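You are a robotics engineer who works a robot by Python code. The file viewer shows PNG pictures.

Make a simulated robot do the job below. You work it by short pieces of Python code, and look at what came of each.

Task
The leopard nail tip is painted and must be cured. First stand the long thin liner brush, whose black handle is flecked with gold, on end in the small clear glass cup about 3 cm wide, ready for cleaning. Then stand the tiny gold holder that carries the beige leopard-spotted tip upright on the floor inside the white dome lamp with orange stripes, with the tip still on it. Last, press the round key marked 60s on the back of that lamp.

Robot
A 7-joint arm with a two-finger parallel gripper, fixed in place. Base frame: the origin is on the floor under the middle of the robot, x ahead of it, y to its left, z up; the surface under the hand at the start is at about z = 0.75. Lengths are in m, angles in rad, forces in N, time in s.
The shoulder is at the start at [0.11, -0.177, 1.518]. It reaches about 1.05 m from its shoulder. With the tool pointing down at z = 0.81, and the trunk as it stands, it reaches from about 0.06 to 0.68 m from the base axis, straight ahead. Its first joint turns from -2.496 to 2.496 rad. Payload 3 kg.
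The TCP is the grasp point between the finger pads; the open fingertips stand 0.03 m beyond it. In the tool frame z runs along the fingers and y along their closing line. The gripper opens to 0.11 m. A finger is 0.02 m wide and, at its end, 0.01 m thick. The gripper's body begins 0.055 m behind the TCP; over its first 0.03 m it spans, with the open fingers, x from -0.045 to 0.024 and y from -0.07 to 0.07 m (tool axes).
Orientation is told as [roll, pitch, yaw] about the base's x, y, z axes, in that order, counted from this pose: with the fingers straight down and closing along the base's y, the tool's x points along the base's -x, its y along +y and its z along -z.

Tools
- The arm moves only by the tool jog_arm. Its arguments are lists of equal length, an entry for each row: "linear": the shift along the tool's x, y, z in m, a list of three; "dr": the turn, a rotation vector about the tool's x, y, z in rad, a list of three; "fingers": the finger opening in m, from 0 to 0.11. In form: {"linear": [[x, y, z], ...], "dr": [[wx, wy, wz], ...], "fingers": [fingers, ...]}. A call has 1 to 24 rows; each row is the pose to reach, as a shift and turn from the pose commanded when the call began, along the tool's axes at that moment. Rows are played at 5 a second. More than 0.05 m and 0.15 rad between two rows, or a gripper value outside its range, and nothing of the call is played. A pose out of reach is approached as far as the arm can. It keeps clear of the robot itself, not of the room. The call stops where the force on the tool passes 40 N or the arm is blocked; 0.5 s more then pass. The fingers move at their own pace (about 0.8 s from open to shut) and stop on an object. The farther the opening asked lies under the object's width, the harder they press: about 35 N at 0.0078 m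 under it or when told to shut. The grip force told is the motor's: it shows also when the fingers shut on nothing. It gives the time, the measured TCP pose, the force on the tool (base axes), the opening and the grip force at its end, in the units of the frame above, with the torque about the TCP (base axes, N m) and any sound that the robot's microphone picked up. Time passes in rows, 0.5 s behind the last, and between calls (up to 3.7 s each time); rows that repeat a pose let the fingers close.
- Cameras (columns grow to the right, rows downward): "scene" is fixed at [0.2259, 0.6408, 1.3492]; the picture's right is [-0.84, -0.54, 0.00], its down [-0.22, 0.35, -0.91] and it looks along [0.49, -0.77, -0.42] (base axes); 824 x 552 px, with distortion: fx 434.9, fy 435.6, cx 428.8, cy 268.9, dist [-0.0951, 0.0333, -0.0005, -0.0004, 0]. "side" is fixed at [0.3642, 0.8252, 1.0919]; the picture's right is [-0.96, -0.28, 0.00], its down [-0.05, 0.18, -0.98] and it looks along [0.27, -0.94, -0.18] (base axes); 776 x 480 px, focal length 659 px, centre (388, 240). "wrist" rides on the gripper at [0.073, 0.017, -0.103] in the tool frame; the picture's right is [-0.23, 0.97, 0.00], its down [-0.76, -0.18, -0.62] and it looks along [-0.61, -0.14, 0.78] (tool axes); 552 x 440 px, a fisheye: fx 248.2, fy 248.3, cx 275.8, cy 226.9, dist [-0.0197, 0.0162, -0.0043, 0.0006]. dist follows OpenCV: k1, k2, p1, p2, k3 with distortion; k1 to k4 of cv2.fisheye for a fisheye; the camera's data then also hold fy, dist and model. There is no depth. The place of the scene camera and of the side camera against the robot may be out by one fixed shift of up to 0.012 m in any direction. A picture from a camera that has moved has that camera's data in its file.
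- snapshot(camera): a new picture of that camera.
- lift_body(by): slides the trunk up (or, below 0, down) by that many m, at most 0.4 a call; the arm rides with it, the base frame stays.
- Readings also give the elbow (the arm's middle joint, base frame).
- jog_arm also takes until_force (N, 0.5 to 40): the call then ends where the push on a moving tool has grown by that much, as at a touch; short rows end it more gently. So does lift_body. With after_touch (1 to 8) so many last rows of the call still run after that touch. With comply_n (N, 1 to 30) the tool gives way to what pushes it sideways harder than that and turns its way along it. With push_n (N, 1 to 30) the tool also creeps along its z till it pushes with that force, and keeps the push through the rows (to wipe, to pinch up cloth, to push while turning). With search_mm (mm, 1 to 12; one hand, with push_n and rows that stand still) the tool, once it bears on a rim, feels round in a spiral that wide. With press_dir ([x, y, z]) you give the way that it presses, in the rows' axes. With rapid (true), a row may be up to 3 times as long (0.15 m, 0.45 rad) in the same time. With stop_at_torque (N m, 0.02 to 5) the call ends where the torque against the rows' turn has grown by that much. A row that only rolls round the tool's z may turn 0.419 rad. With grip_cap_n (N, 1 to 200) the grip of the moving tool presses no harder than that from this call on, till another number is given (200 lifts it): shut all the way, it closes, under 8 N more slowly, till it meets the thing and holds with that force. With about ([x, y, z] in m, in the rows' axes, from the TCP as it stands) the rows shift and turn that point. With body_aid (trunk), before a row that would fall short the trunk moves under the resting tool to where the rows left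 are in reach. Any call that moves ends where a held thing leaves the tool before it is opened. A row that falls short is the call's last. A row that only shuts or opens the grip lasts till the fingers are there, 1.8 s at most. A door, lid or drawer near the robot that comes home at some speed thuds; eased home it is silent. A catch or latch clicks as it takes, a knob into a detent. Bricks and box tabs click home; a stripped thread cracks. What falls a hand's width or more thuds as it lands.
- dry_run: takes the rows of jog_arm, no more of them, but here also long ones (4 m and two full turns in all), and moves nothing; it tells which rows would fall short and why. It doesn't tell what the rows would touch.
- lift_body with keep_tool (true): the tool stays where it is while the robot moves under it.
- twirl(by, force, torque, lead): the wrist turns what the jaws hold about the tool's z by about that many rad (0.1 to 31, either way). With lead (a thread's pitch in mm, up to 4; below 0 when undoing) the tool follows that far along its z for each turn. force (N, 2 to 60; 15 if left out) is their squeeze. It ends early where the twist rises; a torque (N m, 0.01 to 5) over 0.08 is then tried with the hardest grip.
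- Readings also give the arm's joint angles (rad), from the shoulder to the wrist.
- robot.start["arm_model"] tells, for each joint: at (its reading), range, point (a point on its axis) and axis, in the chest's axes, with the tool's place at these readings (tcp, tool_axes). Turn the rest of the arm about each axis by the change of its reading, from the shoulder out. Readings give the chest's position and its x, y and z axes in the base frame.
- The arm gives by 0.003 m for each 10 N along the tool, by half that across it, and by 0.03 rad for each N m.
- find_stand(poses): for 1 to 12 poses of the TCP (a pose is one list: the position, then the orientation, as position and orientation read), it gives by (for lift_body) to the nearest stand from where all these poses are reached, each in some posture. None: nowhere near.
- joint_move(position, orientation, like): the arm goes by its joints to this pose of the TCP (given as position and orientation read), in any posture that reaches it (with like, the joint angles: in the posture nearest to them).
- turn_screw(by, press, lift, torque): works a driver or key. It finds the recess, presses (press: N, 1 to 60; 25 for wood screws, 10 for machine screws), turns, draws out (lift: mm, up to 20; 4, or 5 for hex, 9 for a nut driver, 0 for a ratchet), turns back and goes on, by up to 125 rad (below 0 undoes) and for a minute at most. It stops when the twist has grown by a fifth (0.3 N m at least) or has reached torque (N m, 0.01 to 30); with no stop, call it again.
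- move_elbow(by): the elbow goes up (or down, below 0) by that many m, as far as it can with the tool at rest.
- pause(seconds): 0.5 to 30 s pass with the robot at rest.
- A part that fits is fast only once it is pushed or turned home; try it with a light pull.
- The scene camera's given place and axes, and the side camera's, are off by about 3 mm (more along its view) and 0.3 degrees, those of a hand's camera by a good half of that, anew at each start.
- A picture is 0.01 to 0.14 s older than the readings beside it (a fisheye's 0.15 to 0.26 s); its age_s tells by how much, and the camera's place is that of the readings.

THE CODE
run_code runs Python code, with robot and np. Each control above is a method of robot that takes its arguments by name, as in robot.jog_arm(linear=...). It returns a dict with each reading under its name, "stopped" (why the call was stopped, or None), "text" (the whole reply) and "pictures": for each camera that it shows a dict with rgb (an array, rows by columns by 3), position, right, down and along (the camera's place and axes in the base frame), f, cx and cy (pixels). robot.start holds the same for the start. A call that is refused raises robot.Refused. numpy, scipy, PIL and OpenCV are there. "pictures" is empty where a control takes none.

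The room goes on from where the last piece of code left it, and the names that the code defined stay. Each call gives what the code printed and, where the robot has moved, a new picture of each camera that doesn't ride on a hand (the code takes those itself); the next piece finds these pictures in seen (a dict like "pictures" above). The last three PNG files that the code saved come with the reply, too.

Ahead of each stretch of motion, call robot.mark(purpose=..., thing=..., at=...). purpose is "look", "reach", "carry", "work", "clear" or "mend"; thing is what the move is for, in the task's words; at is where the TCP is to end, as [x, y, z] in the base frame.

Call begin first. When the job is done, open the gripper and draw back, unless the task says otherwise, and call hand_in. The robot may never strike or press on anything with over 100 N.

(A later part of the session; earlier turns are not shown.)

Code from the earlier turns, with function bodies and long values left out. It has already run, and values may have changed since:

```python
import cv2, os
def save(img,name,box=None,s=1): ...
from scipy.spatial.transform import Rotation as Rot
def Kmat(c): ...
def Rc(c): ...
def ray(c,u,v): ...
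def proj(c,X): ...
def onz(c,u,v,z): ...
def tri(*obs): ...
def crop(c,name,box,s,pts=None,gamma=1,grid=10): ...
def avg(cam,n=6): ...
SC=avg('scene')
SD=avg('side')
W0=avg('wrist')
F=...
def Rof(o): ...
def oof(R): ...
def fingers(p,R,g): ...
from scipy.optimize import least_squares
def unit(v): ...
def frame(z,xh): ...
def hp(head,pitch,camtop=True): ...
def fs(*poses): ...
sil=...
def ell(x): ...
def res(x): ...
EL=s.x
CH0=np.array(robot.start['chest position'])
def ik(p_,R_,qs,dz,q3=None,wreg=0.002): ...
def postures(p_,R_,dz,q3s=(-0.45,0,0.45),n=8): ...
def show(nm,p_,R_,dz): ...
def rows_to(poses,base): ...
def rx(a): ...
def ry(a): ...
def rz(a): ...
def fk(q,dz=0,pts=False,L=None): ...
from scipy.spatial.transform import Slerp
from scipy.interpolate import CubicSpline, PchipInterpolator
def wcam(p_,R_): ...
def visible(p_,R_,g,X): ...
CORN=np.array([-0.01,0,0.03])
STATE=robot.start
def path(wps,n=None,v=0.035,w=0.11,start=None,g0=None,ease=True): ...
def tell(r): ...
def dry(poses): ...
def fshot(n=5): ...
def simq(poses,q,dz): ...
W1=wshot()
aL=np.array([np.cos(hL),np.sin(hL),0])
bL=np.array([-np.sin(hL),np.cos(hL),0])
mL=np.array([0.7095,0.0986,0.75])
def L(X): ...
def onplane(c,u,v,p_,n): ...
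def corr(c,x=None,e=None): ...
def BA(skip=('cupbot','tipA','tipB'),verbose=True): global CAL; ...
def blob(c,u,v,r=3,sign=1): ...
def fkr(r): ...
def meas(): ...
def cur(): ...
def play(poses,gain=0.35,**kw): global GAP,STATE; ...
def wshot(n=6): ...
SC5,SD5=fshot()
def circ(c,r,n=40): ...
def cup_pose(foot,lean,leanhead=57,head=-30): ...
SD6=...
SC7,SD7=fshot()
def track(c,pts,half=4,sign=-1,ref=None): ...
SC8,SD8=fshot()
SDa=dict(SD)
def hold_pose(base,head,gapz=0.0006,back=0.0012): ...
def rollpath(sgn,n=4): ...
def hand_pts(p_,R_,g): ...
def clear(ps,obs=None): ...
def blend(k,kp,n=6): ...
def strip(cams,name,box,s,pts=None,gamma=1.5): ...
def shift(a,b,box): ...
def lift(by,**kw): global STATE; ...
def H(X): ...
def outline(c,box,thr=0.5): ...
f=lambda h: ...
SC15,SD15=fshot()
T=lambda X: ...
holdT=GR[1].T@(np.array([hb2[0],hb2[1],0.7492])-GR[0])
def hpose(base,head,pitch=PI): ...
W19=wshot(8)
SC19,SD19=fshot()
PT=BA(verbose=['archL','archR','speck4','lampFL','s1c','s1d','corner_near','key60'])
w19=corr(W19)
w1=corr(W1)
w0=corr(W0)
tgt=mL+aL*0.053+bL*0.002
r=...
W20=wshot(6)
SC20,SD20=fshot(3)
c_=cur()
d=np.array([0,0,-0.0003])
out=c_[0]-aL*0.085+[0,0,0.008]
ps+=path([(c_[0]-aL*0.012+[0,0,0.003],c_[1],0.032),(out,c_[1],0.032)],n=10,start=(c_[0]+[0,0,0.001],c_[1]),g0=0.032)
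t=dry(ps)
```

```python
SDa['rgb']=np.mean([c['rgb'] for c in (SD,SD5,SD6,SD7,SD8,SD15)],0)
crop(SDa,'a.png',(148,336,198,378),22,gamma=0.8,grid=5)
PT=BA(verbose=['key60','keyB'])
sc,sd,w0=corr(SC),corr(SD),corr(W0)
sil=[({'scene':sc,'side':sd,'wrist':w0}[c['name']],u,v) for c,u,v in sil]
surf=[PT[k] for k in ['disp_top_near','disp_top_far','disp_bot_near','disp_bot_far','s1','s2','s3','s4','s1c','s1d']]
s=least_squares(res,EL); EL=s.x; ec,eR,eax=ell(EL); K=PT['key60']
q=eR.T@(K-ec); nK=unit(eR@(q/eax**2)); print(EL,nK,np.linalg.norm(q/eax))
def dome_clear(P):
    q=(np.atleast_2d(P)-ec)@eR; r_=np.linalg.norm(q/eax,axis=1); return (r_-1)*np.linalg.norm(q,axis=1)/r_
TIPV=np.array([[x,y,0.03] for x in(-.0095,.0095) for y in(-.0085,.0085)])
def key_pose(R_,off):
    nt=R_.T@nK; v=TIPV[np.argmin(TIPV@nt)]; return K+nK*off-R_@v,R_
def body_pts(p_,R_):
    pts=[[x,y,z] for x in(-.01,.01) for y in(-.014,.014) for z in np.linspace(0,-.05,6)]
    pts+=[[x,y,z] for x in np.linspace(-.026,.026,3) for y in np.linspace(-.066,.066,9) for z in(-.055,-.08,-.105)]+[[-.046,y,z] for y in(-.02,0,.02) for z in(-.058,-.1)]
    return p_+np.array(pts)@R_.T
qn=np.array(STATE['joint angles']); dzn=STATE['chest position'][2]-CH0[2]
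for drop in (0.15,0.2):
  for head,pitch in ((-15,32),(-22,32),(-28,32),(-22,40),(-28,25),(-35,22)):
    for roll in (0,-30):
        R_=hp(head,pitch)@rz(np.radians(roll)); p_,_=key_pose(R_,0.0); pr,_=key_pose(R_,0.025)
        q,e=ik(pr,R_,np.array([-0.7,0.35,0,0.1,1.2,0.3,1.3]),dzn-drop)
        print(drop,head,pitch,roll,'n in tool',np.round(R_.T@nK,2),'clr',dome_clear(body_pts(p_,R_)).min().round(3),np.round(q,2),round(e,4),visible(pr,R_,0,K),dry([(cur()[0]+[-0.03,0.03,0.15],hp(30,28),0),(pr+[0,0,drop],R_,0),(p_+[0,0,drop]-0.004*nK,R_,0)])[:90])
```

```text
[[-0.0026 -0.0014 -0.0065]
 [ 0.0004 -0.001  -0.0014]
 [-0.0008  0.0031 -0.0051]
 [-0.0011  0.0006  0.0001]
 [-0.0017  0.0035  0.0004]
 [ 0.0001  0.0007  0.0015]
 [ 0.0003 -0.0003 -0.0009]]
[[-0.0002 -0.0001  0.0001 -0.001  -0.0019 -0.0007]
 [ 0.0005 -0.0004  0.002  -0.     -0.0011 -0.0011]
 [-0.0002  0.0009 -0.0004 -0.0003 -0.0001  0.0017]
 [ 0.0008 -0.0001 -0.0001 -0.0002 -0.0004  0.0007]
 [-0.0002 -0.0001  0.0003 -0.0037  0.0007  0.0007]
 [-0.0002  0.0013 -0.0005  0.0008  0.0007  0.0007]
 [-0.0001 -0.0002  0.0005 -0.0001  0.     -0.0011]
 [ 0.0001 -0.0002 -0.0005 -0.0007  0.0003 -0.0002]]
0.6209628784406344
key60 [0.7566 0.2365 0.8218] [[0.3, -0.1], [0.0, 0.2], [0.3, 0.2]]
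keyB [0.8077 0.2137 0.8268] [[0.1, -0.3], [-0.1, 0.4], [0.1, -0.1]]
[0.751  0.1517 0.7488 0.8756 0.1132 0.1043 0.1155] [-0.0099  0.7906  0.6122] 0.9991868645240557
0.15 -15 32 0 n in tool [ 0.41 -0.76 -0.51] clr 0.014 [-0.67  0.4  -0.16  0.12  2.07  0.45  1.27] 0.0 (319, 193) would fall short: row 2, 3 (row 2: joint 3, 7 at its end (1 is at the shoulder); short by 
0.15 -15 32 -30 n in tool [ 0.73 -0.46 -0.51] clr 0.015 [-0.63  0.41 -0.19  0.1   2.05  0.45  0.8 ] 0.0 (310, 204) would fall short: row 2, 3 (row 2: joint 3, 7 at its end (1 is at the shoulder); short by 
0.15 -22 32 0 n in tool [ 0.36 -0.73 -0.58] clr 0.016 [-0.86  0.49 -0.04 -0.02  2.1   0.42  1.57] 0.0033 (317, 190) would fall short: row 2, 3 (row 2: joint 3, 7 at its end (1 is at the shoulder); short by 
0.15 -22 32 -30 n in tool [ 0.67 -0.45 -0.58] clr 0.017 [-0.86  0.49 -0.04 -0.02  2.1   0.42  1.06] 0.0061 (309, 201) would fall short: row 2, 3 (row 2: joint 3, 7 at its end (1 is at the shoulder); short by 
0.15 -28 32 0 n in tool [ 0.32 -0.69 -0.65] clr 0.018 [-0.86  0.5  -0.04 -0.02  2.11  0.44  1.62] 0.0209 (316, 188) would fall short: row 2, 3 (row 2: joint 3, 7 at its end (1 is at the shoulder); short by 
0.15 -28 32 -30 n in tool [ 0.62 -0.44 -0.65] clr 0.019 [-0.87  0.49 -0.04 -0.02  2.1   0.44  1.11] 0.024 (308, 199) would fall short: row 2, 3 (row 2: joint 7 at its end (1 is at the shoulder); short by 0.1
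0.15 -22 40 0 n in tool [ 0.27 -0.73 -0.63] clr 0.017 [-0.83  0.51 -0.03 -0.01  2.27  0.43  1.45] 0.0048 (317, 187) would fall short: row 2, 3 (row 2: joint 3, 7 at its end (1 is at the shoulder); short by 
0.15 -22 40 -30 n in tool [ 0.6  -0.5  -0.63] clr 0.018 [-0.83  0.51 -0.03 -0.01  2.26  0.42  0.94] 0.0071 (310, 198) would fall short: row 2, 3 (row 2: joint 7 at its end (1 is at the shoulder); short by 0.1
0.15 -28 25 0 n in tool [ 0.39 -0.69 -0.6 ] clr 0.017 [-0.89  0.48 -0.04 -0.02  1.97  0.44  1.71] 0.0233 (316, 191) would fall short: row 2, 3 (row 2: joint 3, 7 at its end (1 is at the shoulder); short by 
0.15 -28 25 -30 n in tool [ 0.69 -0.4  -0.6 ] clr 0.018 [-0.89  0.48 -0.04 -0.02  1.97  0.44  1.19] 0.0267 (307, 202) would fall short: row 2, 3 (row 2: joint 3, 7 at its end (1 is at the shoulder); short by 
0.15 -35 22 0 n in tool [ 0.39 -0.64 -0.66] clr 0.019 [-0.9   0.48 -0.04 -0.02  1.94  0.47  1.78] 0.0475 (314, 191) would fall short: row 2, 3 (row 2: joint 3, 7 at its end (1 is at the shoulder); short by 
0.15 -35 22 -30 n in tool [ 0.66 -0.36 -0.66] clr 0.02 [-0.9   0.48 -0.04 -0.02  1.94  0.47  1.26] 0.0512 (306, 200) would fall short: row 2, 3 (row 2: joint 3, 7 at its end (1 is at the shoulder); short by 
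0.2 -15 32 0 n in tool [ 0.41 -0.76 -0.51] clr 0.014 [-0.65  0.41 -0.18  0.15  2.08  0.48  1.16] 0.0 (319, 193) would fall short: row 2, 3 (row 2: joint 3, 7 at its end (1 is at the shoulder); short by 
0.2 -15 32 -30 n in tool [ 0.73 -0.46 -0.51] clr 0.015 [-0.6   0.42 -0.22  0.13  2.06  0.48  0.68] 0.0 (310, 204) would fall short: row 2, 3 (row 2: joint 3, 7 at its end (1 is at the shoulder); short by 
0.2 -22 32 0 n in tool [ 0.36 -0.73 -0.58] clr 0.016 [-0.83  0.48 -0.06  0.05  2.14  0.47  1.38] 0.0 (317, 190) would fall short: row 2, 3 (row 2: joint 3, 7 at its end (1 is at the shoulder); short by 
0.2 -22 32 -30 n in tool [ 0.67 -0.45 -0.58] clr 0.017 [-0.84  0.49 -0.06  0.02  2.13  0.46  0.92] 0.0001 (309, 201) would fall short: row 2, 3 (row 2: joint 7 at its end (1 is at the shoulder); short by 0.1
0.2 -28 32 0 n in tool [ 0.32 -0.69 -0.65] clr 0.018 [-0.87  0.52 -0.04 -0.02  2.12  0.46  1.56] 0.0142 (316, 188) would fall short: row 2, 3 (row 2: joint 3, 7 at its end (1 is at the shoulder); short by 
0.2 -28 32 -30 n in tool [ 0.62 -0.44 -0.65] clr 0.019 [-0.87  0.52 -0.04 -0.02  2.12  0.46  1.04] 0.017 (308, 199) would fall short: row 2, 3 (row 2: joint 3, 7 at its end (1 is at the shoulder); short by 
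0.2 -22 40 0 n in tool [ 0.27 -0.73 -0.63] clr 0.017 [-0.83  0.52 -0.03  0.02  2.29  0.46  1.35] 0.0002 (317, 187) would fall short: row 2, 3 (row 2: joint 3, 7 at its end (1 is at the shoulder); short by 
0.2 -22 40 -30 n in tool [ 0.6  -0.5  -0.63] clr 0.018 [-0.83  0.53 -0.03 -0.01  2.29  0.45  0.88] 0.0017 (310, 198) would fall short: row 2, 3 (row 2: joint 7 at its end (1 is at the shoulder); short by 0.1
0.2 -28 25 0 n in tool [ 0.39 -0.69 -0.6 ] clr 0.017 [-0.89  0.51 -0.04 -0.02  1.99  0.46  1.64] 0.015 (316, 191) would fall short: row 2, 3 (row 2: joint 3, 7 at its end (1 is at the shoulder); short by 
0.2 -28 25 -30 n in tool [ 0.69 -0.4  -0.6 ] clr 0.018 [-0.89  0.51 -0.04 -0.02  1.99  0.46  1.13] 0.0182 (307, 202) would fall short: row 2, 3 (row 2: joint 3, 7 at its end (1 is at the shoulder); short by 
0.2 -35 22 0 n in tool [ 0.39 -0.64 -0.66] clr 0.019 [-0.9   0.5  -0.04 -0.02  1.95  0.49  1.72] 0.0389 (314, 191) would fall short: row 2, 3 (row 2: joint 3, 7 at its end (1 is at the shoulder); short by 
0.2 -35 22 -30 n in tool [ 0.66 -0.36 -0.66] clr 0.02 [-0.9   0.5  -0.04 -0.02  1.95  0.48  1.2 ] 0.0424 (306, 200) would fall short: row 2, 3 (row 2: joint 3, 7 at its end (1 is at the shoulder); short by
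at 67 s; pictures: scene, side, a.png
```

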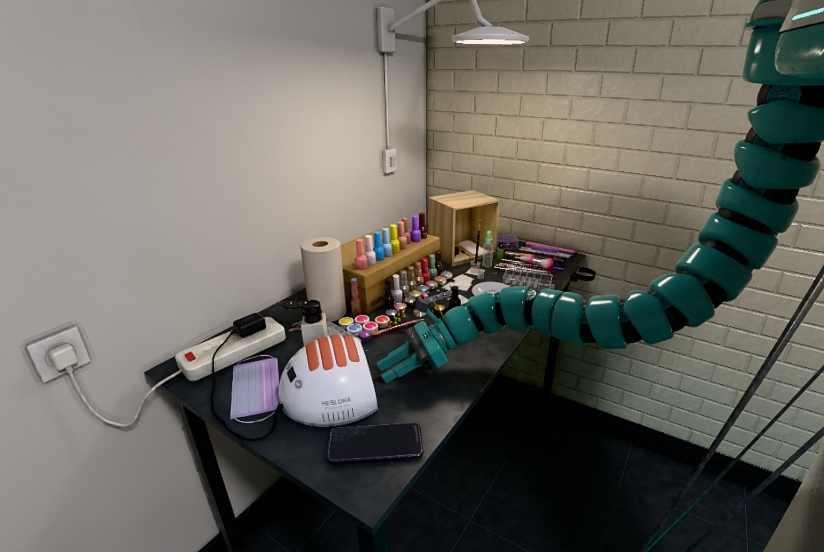

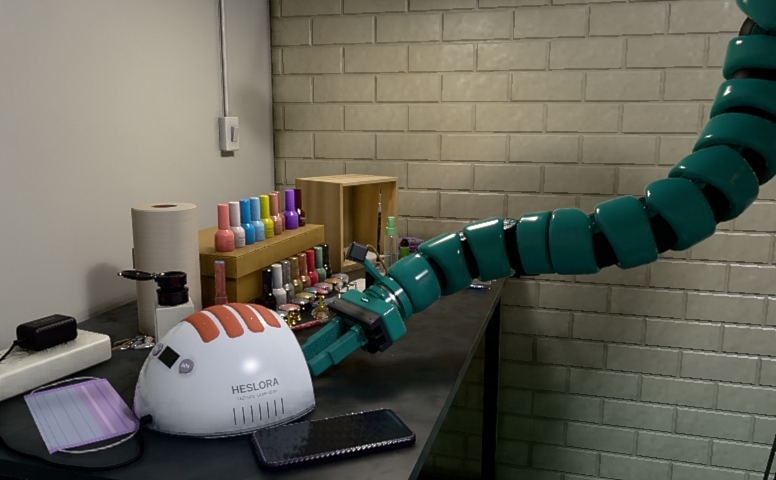

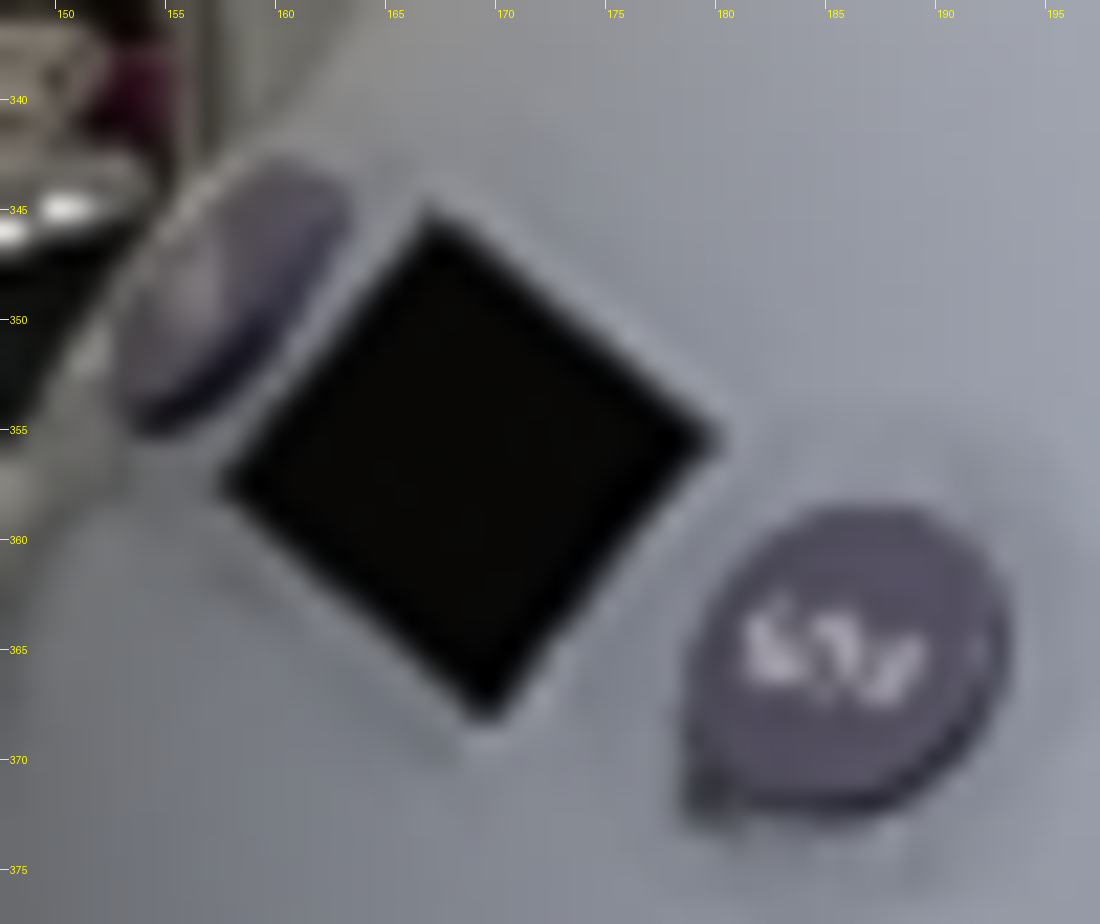

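```python
drop=0.17; cand=[]
c_=cur()
for roll in (0,-35,-100):
  Rk=hp(-16,32)@rz(np.radians(roll)); pk,_=key_pose(Rk,0.0); prk,_=key_pose(Rk,0.025); top=prk+[0,0,drop]
  for (h1,p1_,z1),(h2,p2_,z2) in (((45,15,0.85),(18,2,0.92)),((35,8,0.85),(8,8,0.92)),((42,8,0.85),(15,-6,0.92)),((45,25,0.86),(15,28,0.95))):
    wps=[(np.array([0.645,0.075,z1]),hp(h1,p1_)@rz(np.radians(roll*0.1)),0.02),(np.array([0.675,0.19,z2]),hp(h2,p2_)@rz(np.radians(roll*0.5)),0.0),(top,Rk,0.0)]
    ps=path(wps,n=20,v=0.025,w=0.1); o=simq(ps,qn,dzn); Q=np.array([qn]+[q for q,e in o])
    clr=min(dome_clear(hand_pts(a,b,g)).min() for a,b,g in ps[3:]); tb=min(hand_pts(a,b,g)[:,2].min() for a,b,g in ps)
    print(roll,h1,p1_,h2,p2_,np.round(Q[-1],2),'err',round(max(e for _,e in o),4),'step',np.round(np.abs(np.diff(Q,axis=0)).max(),2),'clr',round(clr,3),round(tb,3),visible(prk,Rk,0,K),dry(ps+[(pk+[0,0,drop]-0.005*nK,Rk,0)])[:100])
    cand.append((Rk,ps))
```

```text
0 45 15 18 2 [ 2.05 -0.42 -0.13 -0.11  2.3  -0.43 -1.94] err 0.0243 step 1.11 clr 0.006 0.765 (319, 193) every row is in reach
0 35 8 8 8 [ 2.05 -0.42 -0.13 -0.11  2.3  -0.43 -1.94] err 0.0224 step 1.17 clr 0.002 0.765 (319, 193) every row is in reach
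0 42 8 15 -6 [ 2.05 -0.42 -0.13 -0.11  2.3  -0.43 -1.94] err 0.0001 step 0.46 clr 0.005 0.765 (319, 193) every row is in reach
0 45 25 15 28 [-0.18  0.13 -0.63  0.41 -1.12 -0.3   3.  ] err 0.1997 step 0.39 clr 0.004 0.765 (319, 193) would fall short: row 12, 13, 14, 15, 16, 17, 18, 19, 20, 21 (row 12: joint 3, 7 at its end (1 is at
-35 45 15 18 2 [ 2.1  -0.42 -0.1  -0.11  2.26 -0.43 -2.53] err 0.0583 step 1.08 clr 0.005 0.765 (308, 205) every row is in reach
-35 35 8 8 8 [ 2.1  -0.42 -0.1  -0.11  2.26 -0.43 -2.53] err 0.0212 step 1.18 clr 0.002 0.765 (308, 205) every row is in reach
-35 42 8 15 -6 [ 2.1  -0.42 -0.1  -0.11  2.26 -0.43 -2.53] err 0.0001 step 0.52 clr 0.005 0.765 (308, 205) every row is in reach
-35 45 25 15 28 [-0.58  0.28 -0.24  0.34 -0.99 -0.48  3.  ] err 0.1161 step 0.36 clr 0.003 0.765 (308, 205) would fall short: row 13, 14, 15, 16, 17, 18, 19, 20, 21 (row 13: joint 7 at its end (1 is at the sh
-100 45 15 18 2 [-0.47  0.46 -0.29  0.05  2.03  0.46 -0.31] err 0.0001 step 0.27 clr 0.011 0.766 fing every row is in reach
-100 35 8 8 8 [-0.48  0.45 -0.29  0.05  2.03  0.46 -0.32] err 0.0001 step 0.23 clr 0.005 0.765 fing every row is in reach
-100 42 8 15 -6 [ 1.68 -0.42 -0.34  0.01  1.93 -0.3  -3.  ] err 0.1049 step 0.73 clr 0.009 0.766 fing would fall short: row 16, 17, 18, 19, 20, 21 (row 16: joint 2, 7 at its end (1 is at the shoulder); 
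-100 45 25 15 28 [-0.62  0.42 -0.2   0.1  -1.08 -0.46  2.69] err 0.0 step 0.27 clr 0.007 0.765 fing every row is in reach
at 67 s; pictures: scene, side
```

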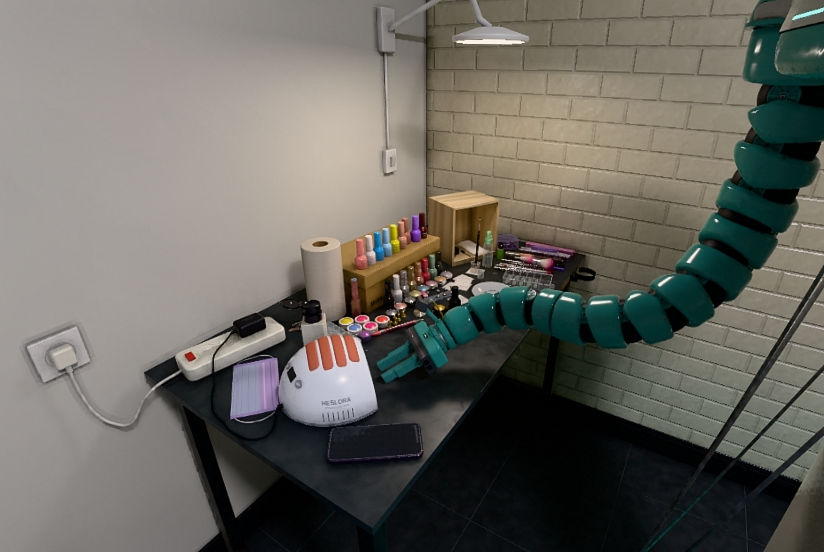

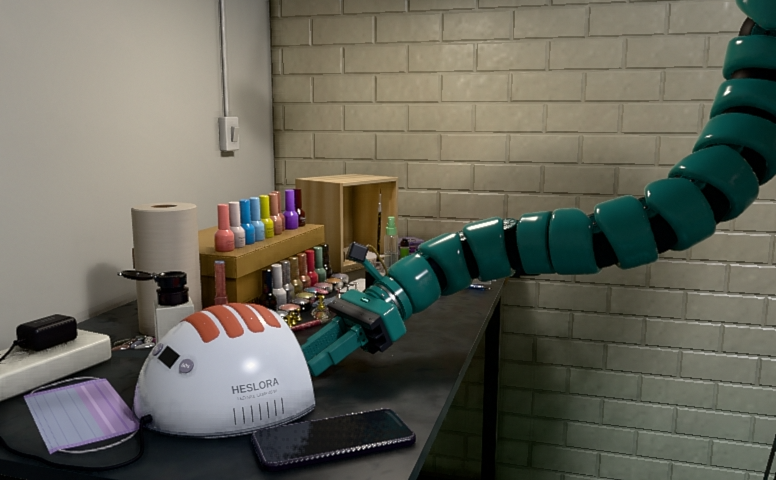

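```python
def lamp_clear(P):
    a=(P-mL)@aL; return np.maximum(dome_clear(P),0.002-a)
Rk=hp(-16,32)@rz(np.radians(-10)); pk,_=key_pose(Rk,0.0); prk,_=key_pose(Rk,0.025); top=prk+[0,0,drop]
cand={}
for q3 in (-0.2,-0.35):
  qe,e=ik(top,Rk,np.array([-0.5,0.4,q3,0.1,2.0,0.45,1.2]),dzn,q3=q3); print(np.round(qe,2),e)
  sl=Slerp([0,1],Rot.from_matrix([c_[1],Rk]))
  base=CubicSpline([0,0.3,0.65,1],[c_[0],[0.64,0.085,0.875],[0.675,0.195,0.965],top],bc_type='natural')
  for k,kp in ((1,1),(1,0.5),(1,0),(0.7,0.3),(0.7,0),(0.5,0)):
    wps=[]
    for s_ in np.arange(1,7)/7:
        a,b=fk(qn+(qe-qn)*s_,dzn); R1=sl(s_).as_matrix(); p1=base(s_)
        wps.append((p1+kp*(a-p1),Rot.from_rotvec(k*Rot.from_matrix(b@R1.T).as_rotvec()).as_matrix()@R1,max(0,0.03-0.06*s_)))
    ps=path(wps+[(top,Rk,0.0)],n=20); o=simq(ps,qn,dzn); Q=np.array([qn]+[q for q,e in o])
    clr=min(lamp_clear(hand_pts(a,b,g)).min() for a,b,g in ps); tb=min(hand_pts(a,b,g)[:,2].min() for a,b,g in ps)
    stp=np.max([(np.linalg.norm(b[0]-a[0]),Rot.from_matrix(a[1].T@b[1]).magnitude()) for a,b in zip([c_]+ps[:-1],ps)],0)
    print(q3,k,kp,np.round(Q[-1],2),'err',round(max(e for _,e in o),4),'step',np.round(np.abs(np.diff(Q,axis=0)).max(),2),'clr',round(clr,3),round(tb,3),np.round(stp,3),'zmax',round(max(a[2] for a,b,g in ps),3),'minpitch',round(min(np.degrees(np.arcsin(-b[2,2])) for a,b,g in ps)),dry(ps+[(pk+[0,0,drop]-0.005*nK,Rk,0)])[:60])
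    cand[(q3,k,kp)]=ps
```

```text
[-0.62  0.42 -0.2   0.1   2.05  0.46  1.12] 5.705056634629087e-12
-0.2 1 1 [-0.48  0.45 -0.29  0.06  2.03  0.46  1.23] err 0.0001 step 0.19 clr -0.027 0.765 [0.038 0.12 ] zmax 1.034 minpitch -1 every row is in reach
-0.2 1 0.5 [-0.5   0.44 -0.28  0.07  2.03  0.46  1.21] err 0.0001 step 0.21 clr -0.003 0.765 [0.034 0.109] zmax 1.03 minpitch 0 every row is in reach
-0.2 1 0 [ 2.07 -0.42 -0.12 -0.11  2.28 -0.43 -2.11] err 0.0727 step 1.25 clr 0.024 0.764 [0.035 0.11 ] zmax 1.03 minpitch 0 would fall short: row 12, 13, 14, 15, 16, 17, 18, 19, 20, 21
-0.2 0.7 0.3 [-0.26  0.18 -0.55  0.4  -1.16 -0.36  3.  ] err 0.1804 step 0.81 clr 0.006 0.765 [0.03  0.093] zmax 1.03 minpitch 9 would fall short: row 11, 12, 13, 14, 15, 16, 17, 18, 19, 20
-0.2 0.7 0 [-0.5   0.44 -0.27  0.07  2.03  0.46  1.2 ] err 0.0009 step 0.88 clr 0.024 0.765 [0.03  0.096] zmax 1.03 minpitch 8 would fall short: row 11, 12, 13, 14, 15, 16, 17, 18, 19, 20
-0.2 0.5 0 [-0.26  0.18 -0.55  0.4  -1.16 -0.36  3.  ] err 0.1804 step 0.68 clr 0.024 0.765 [0.028 0.087] zmax 1.03 minpitch 14 would fall short: row 11, 12, 13, 14, 15, 16, 17, 18, 19, 20
[-0.39  0.5  -0.35 -0.02  2.07  0.44  1.4 ] 0.0024387237296072143
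-0.35 1 1 [-0.43  0.48 -0.32  0.01  2.05  0.45  1.33] err 0.0001 step 0.17 clr -0.025 0.766 [0.04  0.126] zmax 1.03 minpitch 2 every row is in reach
-0.35 1 0.5 [-0.45  0.46 -0.31  0.04  2.03  0.46  1.27] err 0.0001 step 0.23 clr -0.01 0.766 [0.034 0.109] zmax 1.03 minpitch 2 every row is in reach
-0.35 1 0 [-0.26  0.18 -0.55  0.4  -1.16 -0.36  3.  ] err 0.1804 step 1.33 clr 0.024 0.765 [0.035 0.107] zmax 1.03 minpitch 2 would fall short: row 11, 12, 13, 14, 15, 16, 17, 18, 19, 20
-0.35 0.7 0.3 [-0.26  0.18 -0.55  0.4  -1.16 -0.36  3.  ] err 0.1804 step 0.67 clr 0.003 0.766 [0.03  0.094] zmax 1.03 minpitch 10 would fall short: row 11, 12, 13, 14, 15, 16, 17, 18, 19, 20
-0.35 0.7 0 [-0.26  0.18 -0.55  0.4  -1.16 -0.36  3.  ] err 0.1804 step 0.87 clr 0.024 0.765 [0.03  0.094] zmax 1.03 minpitch 10 would fall short: row 12, 13, 14, 15, 16, 17, 18, 19, 20, 21
-0.35 0.5 0 [-0.26  0.18 -0.55  0.4  -1.16 -0.36  3.  ] err 0.1804 step 0.57 clr 0.024 0.765 [0.028 0.087] zmax 1.03 minpitch 16 would fall short: row 12, 13, 14, 15, 16, 17, 18, 19, 20, 21
at 67 s; pictures: scene, side
```

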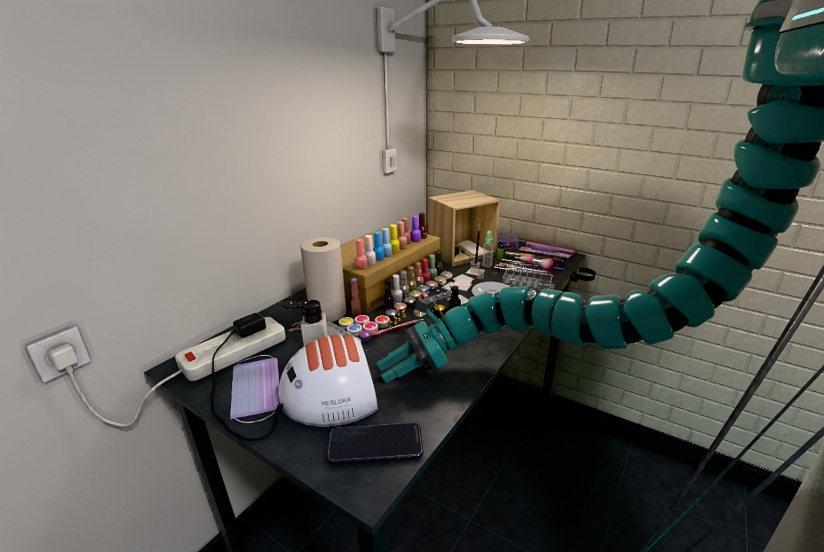

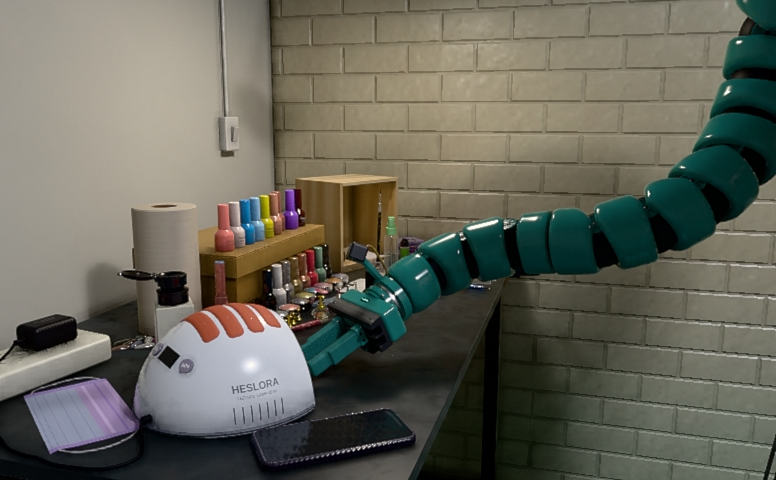

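```python
qe,e=ik(top,Rk,np.array([-0.5,0.4,-0.25,0.1,2.0,0.45,1.2]),dzn,q3=-0.25); print(np.round(qe,2),e)
off0=c_[0]-fk(qn,dzn)[0]
cand={}
for xv,yv,zv in ((0.662,0.05,0.87),(0.655,0.055,0.885),(0.66,0.04,0.9)):
  for hv,pv in ((47,14),(42,8)):
    qv,e=ik(np.array([xv,yv,zv]),hp(hv,pv),qn,dzn)
    cs=CubicSpline([0,0.25,1],[qn,qv,qe],bc_type='natural'); wps=[]
    for s_ in np.arange(1,10)/10:
        a,b=fk(cs(s_),dzn); wps.append((a+off0*(1-s_),b,max(0,0.03-0.06*s_)))
    ps=path(wps+[(top,Rk,0.0)],n=22); o=simq(ps,qn,dzn); Q=np.array([qn]+[q for q,e in o])
    clr=min(lamp_clear(hand_pts(a,b,g)).min() for a,b,g in ps); tb=min(hand_pts(a,b,g)[:,2].min() for a,b,g in ps)
    stp=np.max([(np.linalg.norm(b[0]-a[0]),Rot.from_matrix(a[1].T@b[1]).magnitude()) for a,b in zip([c_]+ps[:-1],ps)],0)
    print(zv,hv,np.round(Q[-1],2),'err',round(max(e for _,e in o),4),'step',np.round(np.abs(np.diff(Q,axis=0)).max(),2),'clr',round(clr,3),round(tb,3),np.round(stp,3),'zmax',round(max(a[2] for a,b,g in ps),3),'xmax',round(max(a[0] for a,b,g in ps),3),'minpitch',round(min(np.degrees(np.arcsin(-b[2,2])) for a,b,g in ps)),dry(ps+[(pk+[0,0,drop]-0.005*nK,Rk,0)])[:60])
    cand[(zv,hv)]=ps
```

```text
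[-0.54  0.43 -0.25  0.08  2.03  0.46  1.17] 2.5427629225698233e-09
0.87 47 [-0.49  0.44 -0.28  0.06  2.03  0.46  1.22] err 0.0002 step 0.33 clr 0.024 0.766 [0.045 0.14 ] zmax 1.092 xmax 0.802 minpitch -13 every row is in reach
0.87 42 [-0.5   0.44 -0.27  0.07  2.03  0.46  1.21] err 0.0002 step 0.33 clr 0.024 0.766 [0.039 0.125] zmax 1.03 xmax 0.798 minpitch -9 every row is in reach
0.885 47 [-0.49  0.44 -0.28  0.06  2.03  0.46  1.21] err 0.0002 step 0.31 clr 0.024 0.767 [0.049 0.153] zmax 1.125 xmax 0.788 minpitch -17 every row is in reach
0.885 42 [-0.51  0.44 -0.27  0.07  2.03  0.46  1.2 ] err 0.0002 step 0.34 clr 0.024 0.766 [0.041 0.134] zmax 1.055 xmax 0.784 minpitch -12 every row is in reach
0.9 47 [-0.5   0.44 -0.28  0.07  2.03  0.46  1.21] err 0.0003 step 0.32 clr 0.024 0.767 [0.052 0.165] zmax 1.16 xmax 0.792 minpitch -20 every row is in reach
0.9 42 [-0.5   0.44 -0.27  0.07  2.03  0.46  1.21] err 0.0003 step 0.34 clr 0.024 0.767 [0.045 0.147] zmax 1.093 xmax 0.788 minpitch -16 every row is in reach
at 67 s; pictures: scene, side
```

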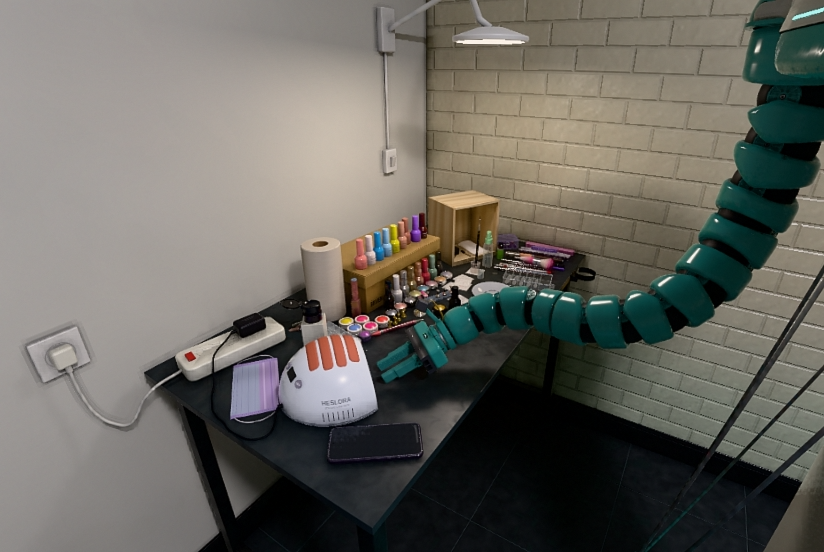

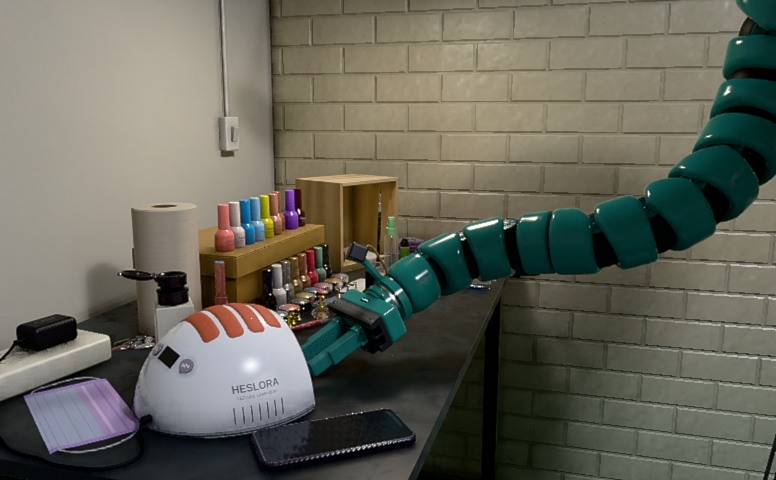

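```python
ps=cand[(0.87,42)]
print([np.round(a,2).tolist() for a,b,g in ps[::3]])
cl=clear(ps,{'pump':(0.86,0.11,0.90,0.04),'roll':(0.93,-0.01,0.98,0.05),'lid':(0.9,0.16,0.9,0.03)}); print(cl)
desc=min(lamp_clear(hand_pts(prk+[0,0,h],Rk,0)).min() for h in np.linspace(0,drop,10)); print('descent clearance',desc)
if min(v for k,v in cl.items() if k!='table')>0.03 and desc>0.012:
    robot.mark(purpose='reach',thing='60s key on the back of the lamp',at=pk.tolist())
    r=play(ps)
    if not r['stopped'] and np.linalg.norm(meas()[0]-top)<0.004:
        lift(-drop)
        W22=wshot(8); SC22,SD22=fshot()
        crop(W22,'a.png',(0,0,552,440),2,grid=50)
        u,v=proj(corr(W22),K)[0].astype(int)
        crop(W22,'b.png',(u-60,v-60,u+40,v+40),10,proj(corr(W22),[K]),grid=5)
        crop(SD22,'c.png',(130,290,260,400),8,proj(corr(SD22),np.r_[[K],cur()[0]+TIPV@cur()[1].T]),gamma=1.2)
```

```text
[[0.67, 0.06, 0.79], [0.66, 0.06, 0.83], [0.68, 0.05, 0.92], [0.74, 0.1, 1.0], [0.79, 0.19, 1.02], [0.79, 0.26, 1.01], [0.75, 0.27, 1.02], [0.74, 0.27, 1.03]]
{'pump': np.float64(0.099), 'roll': np.float64(0.138), 'lid': np.float64(0.118), 'table': np.float64(0.016)}
descent clearance 0.021036033217023617
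{'stopped': None, 'time_s': 72.2, 'position': [0.7383, 0.2718, 1.0294], 'orientation': [0.27, 0.992, -3.097], 'contact_force': [0.4, -0.2, 0.3], 'moment': [0.01, 0.01, 0.01], 'finger_gap': 0.0006, 'gripper_force': 0.0, 'joint angles': [-0.403, 0.475, -0.339, 0.012, 2.033, 0.452, 1.339], 'elbow': [0.4132, 0.1534, 1.1891], 'chest position': [0.003, 0.0006, 1.3265]}
err mm [-0.4  0.  -0.3] rad [ 0.0007 -0.0035  0.0035]
{'stopped': None, 'time_s': 75.5, 'position': [0.7389, 0.2719, 0.8577], 'orientation': [0.274, 0.991, -3.097], 'contact_force': [-0.3, -0.2, 0.1], 'moment': [0.01, -0.02, -0.01], 'finger_gap': 0.0006, 'gripper_force': 0.0, 'joint angles': [-0.403, 0.48, -0.339, 0.007, 2.042, 0.45, 1.347], 'elbow': [0.4172, 0.1549, 1.0235], 'chest position': [0.0027, 0.0005, 1.1561]}
d -0.1704000000000001 err mm [ 0.3  0.1 -1.5]
at 76 s; pictures: scene, side, a.png, b.png, c.png
```

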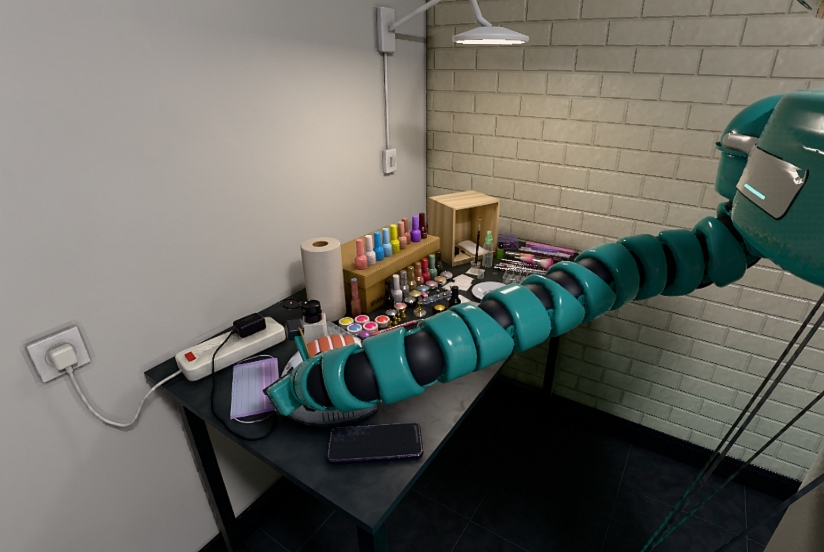

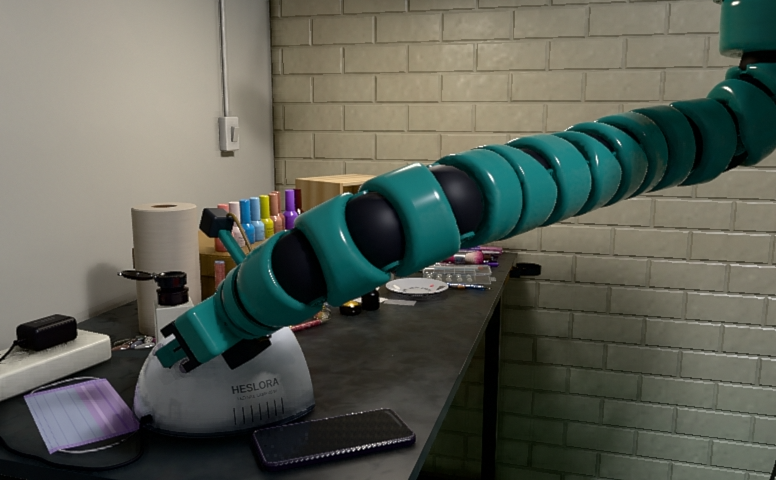

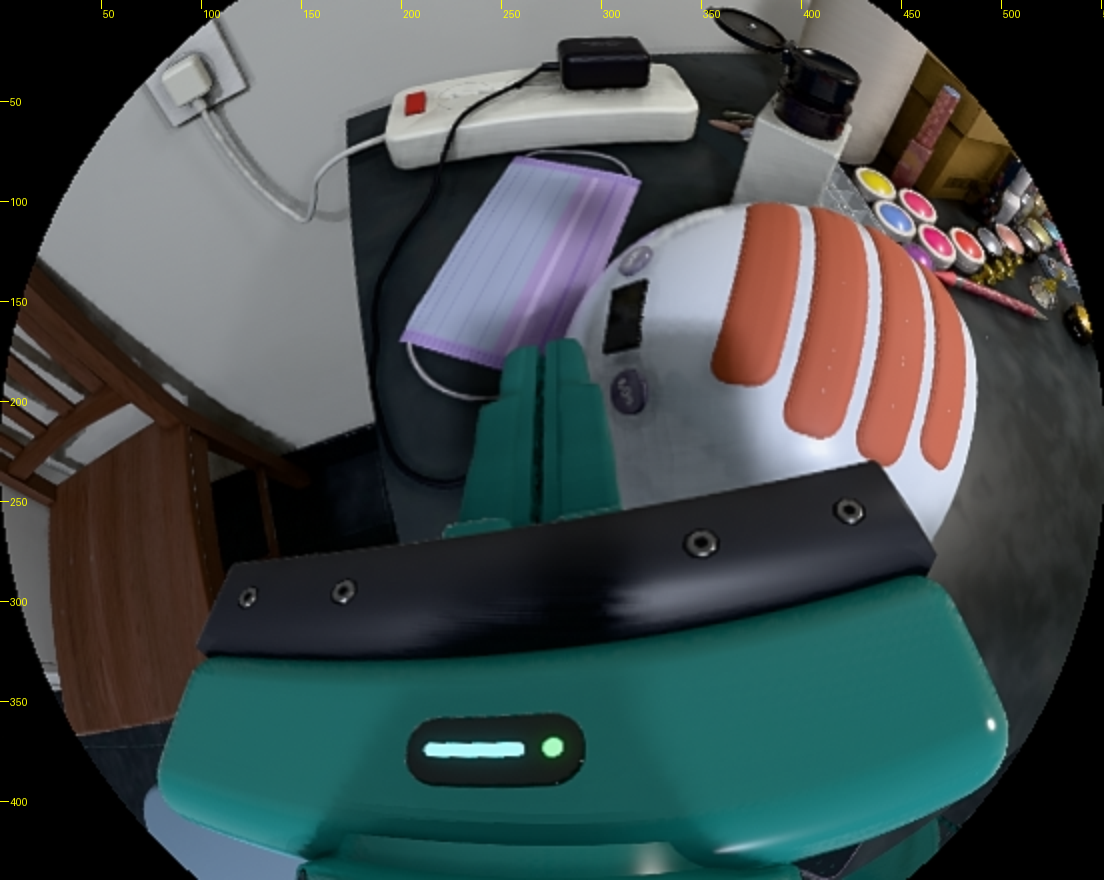

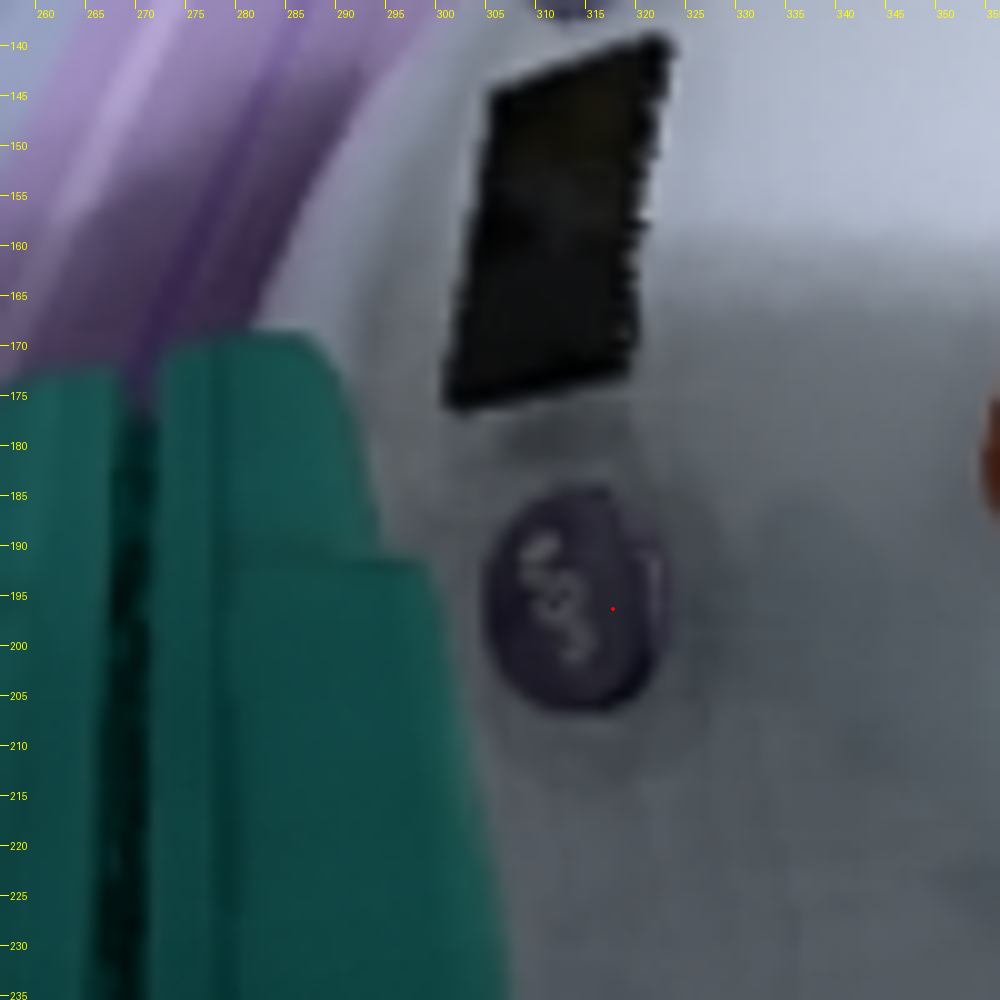

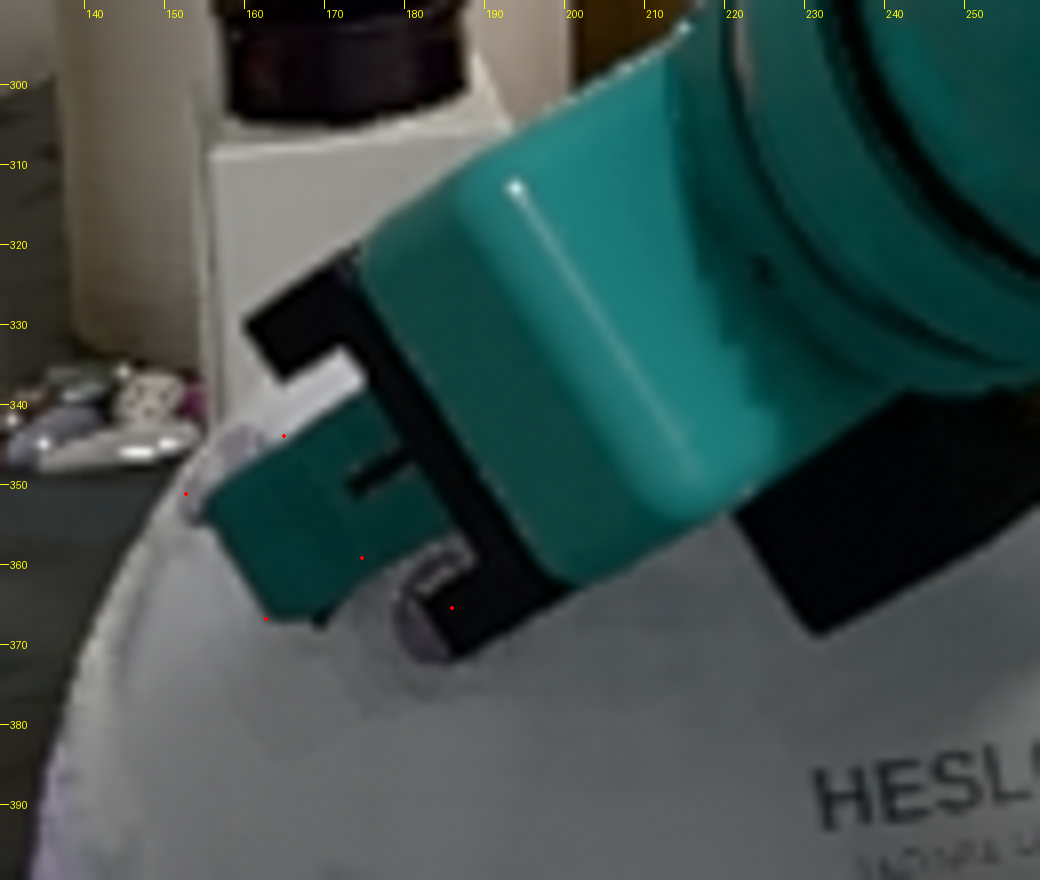

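```python
Wk=wshot(20); w=corr(Wk)
def rect(c,C,n,half=0.011,N=440):
    up=unit(np.array([0,0,1])-n*n[2]); rt=np.cross(up,n); g=np.linspace(-half,half,N)
    P=C+g[None,:,None]*rt-g[:,None,None]*up; uv=proj(c,P.reshape(-1,3)).reshape(N,N,2).astype(np.float32)
    im=cv2.remap(np.asarray(c['rgb'],np.float32),uv[...,0],uv[...,1],cv2.INTER_LANCZOS4).mean(2); m=im[N//3:2*N//3,N//5:4*N//5]
    return ((im-m.min())/(np.percentile(m,99)-m.min())*255).clip(0,255)
F['key60']=[(SC,297.7,383.5),(SD,185.6,365.1),(W0,365.8,88),(W22,312.5,195.4)]
F['keyB'].append((W22,316.5,129.3))
F['disp_top_near'].append((W22,319.8,173));F['disp_top_far'].append((W22,324,138.6));F['disp_bot_near'].append((W22,300.6,176.8));F['disp_bot_far'].append((W22,305.4,144.5))
PT=BA(verbose=['key60','keyB','disp_top_near','disp_top_far','disp_bot_near','disp_bot_far'])
Wk['e']=W22['e']; w=corr(Wk); K=PT['key60']
nB=unit([0.51,0.55,0.66])
save(np.hstack([rect(w,K,nK),rect(w,PT['keyB'],nB),rect(corr(SDa),K,nK)]),'a.png')
# the key as the hand sees it
Kh=W22['tp']+(K-W22['tp']-W22['e'][:3]); print('K',K,'hand-frame K',Kh,'in tool',W22['tR'].T@(Kh-W22['tp']),'n',W22['tR'].T@nK)
up=unit(np.array([0,0,1])-nK*nK[2]); rt=np.cross(up,nK); a=np.linspace(0,2*np.pi,24)
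ring=K+0.0075*(np.cos(a)[:,None]*up+np.sin(a)[:,None]*rt)
crop(Wk,'b.png',(295,178,335,214),24,proj(w,ring),gamma=1.5,grid=5)
crop(SDa,'c.png',(170,350,202,380),24,proj(corr(SDa),ring),grid=5)
```

```text
[[-0.0028 -0.0004 -0.0067]
 [ 0.0001 -0.0009 -0.0013]
 [-0.0006  0.0019 -0.0055]
 [-0.0007  0.0008  0.0001]
 [-0.0016  0.0023 -0.0002]
 [ 0.0001  0.0009  0.0015]
 [ 0.0002 -0.0009 -0.0005]]
[[-0.0003 -0.0001  0.0003 -0.0008 -0.0022 -0.0008]
 [ 0.0004 -0.0004  0.002  -0.0001 -0.001  -0.0011]
 [-0.0001  0.0009 -0.0004 -0.0003 -0.0003  0.0018]
 [ 0.0009 -0.     -0.0001 -0.0001 -0.0004  0.0008]
 [-0.0001 -0.0001  0.0003 -0.0038  0.0005  0.0008]
 [-0.0003  0.0012 -0.0006  0.001   0.0009  0.0006]
 [-0.     -0.0001  0.0005  0.0001 -0.0001 -0.0009]
 [-0.0007 -0.0014 -0.0004 -0.0008  0.0012 -0.0007]
 [ 0.0001 -0.0001 -0.0004 -0.0005  0.0003 -0.0002]]
0.6427790558771809
key60 [0.7571 0.2376 0.8221] [[0.2, 0.1], [0.0, 0.3], [0.5, 0.2], [0.9, -0.2]]
keyB [0.8082 0.2143 0.8268] [[0.0, -0.3], [-0.3, 0.4], [0.2, 0.0], [0.6, 0.4]]
disp_top_near [0.7693 0.2293 0.8291] [[-0.0, 0.2], [0.2, -0.3], [-0.3, -0.2], [-0.8, -0.6]]
disp_top_far [0.7926 0.2169 0.8343] [[0.0, -0.2], [0.4, -0.0], [-0.1, 0.1], [-0.9, 0.2]]
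disp_bot_near [0.776  0.2396 0.8176] [[-0.0, 0.1], [-0.2, -0.2], [0.0, 0.0], [0.4, 0.1]]
disp_bot_far [0.7996 0.227  0.8225] [[0.0, -0.3], [-0.3, 0.4], [0.2, -0.0], [0.4, 0.2]]
K [0.7571 0.2376 0.8221] hand-frame K [0.7578 0.239  0.8224] in tool [-0.0205  0.0231  0.0424] n [ 0.5253 -0.6766 -0.516 ]
at 76 s; pictures: a.png, b.png, c.png
```

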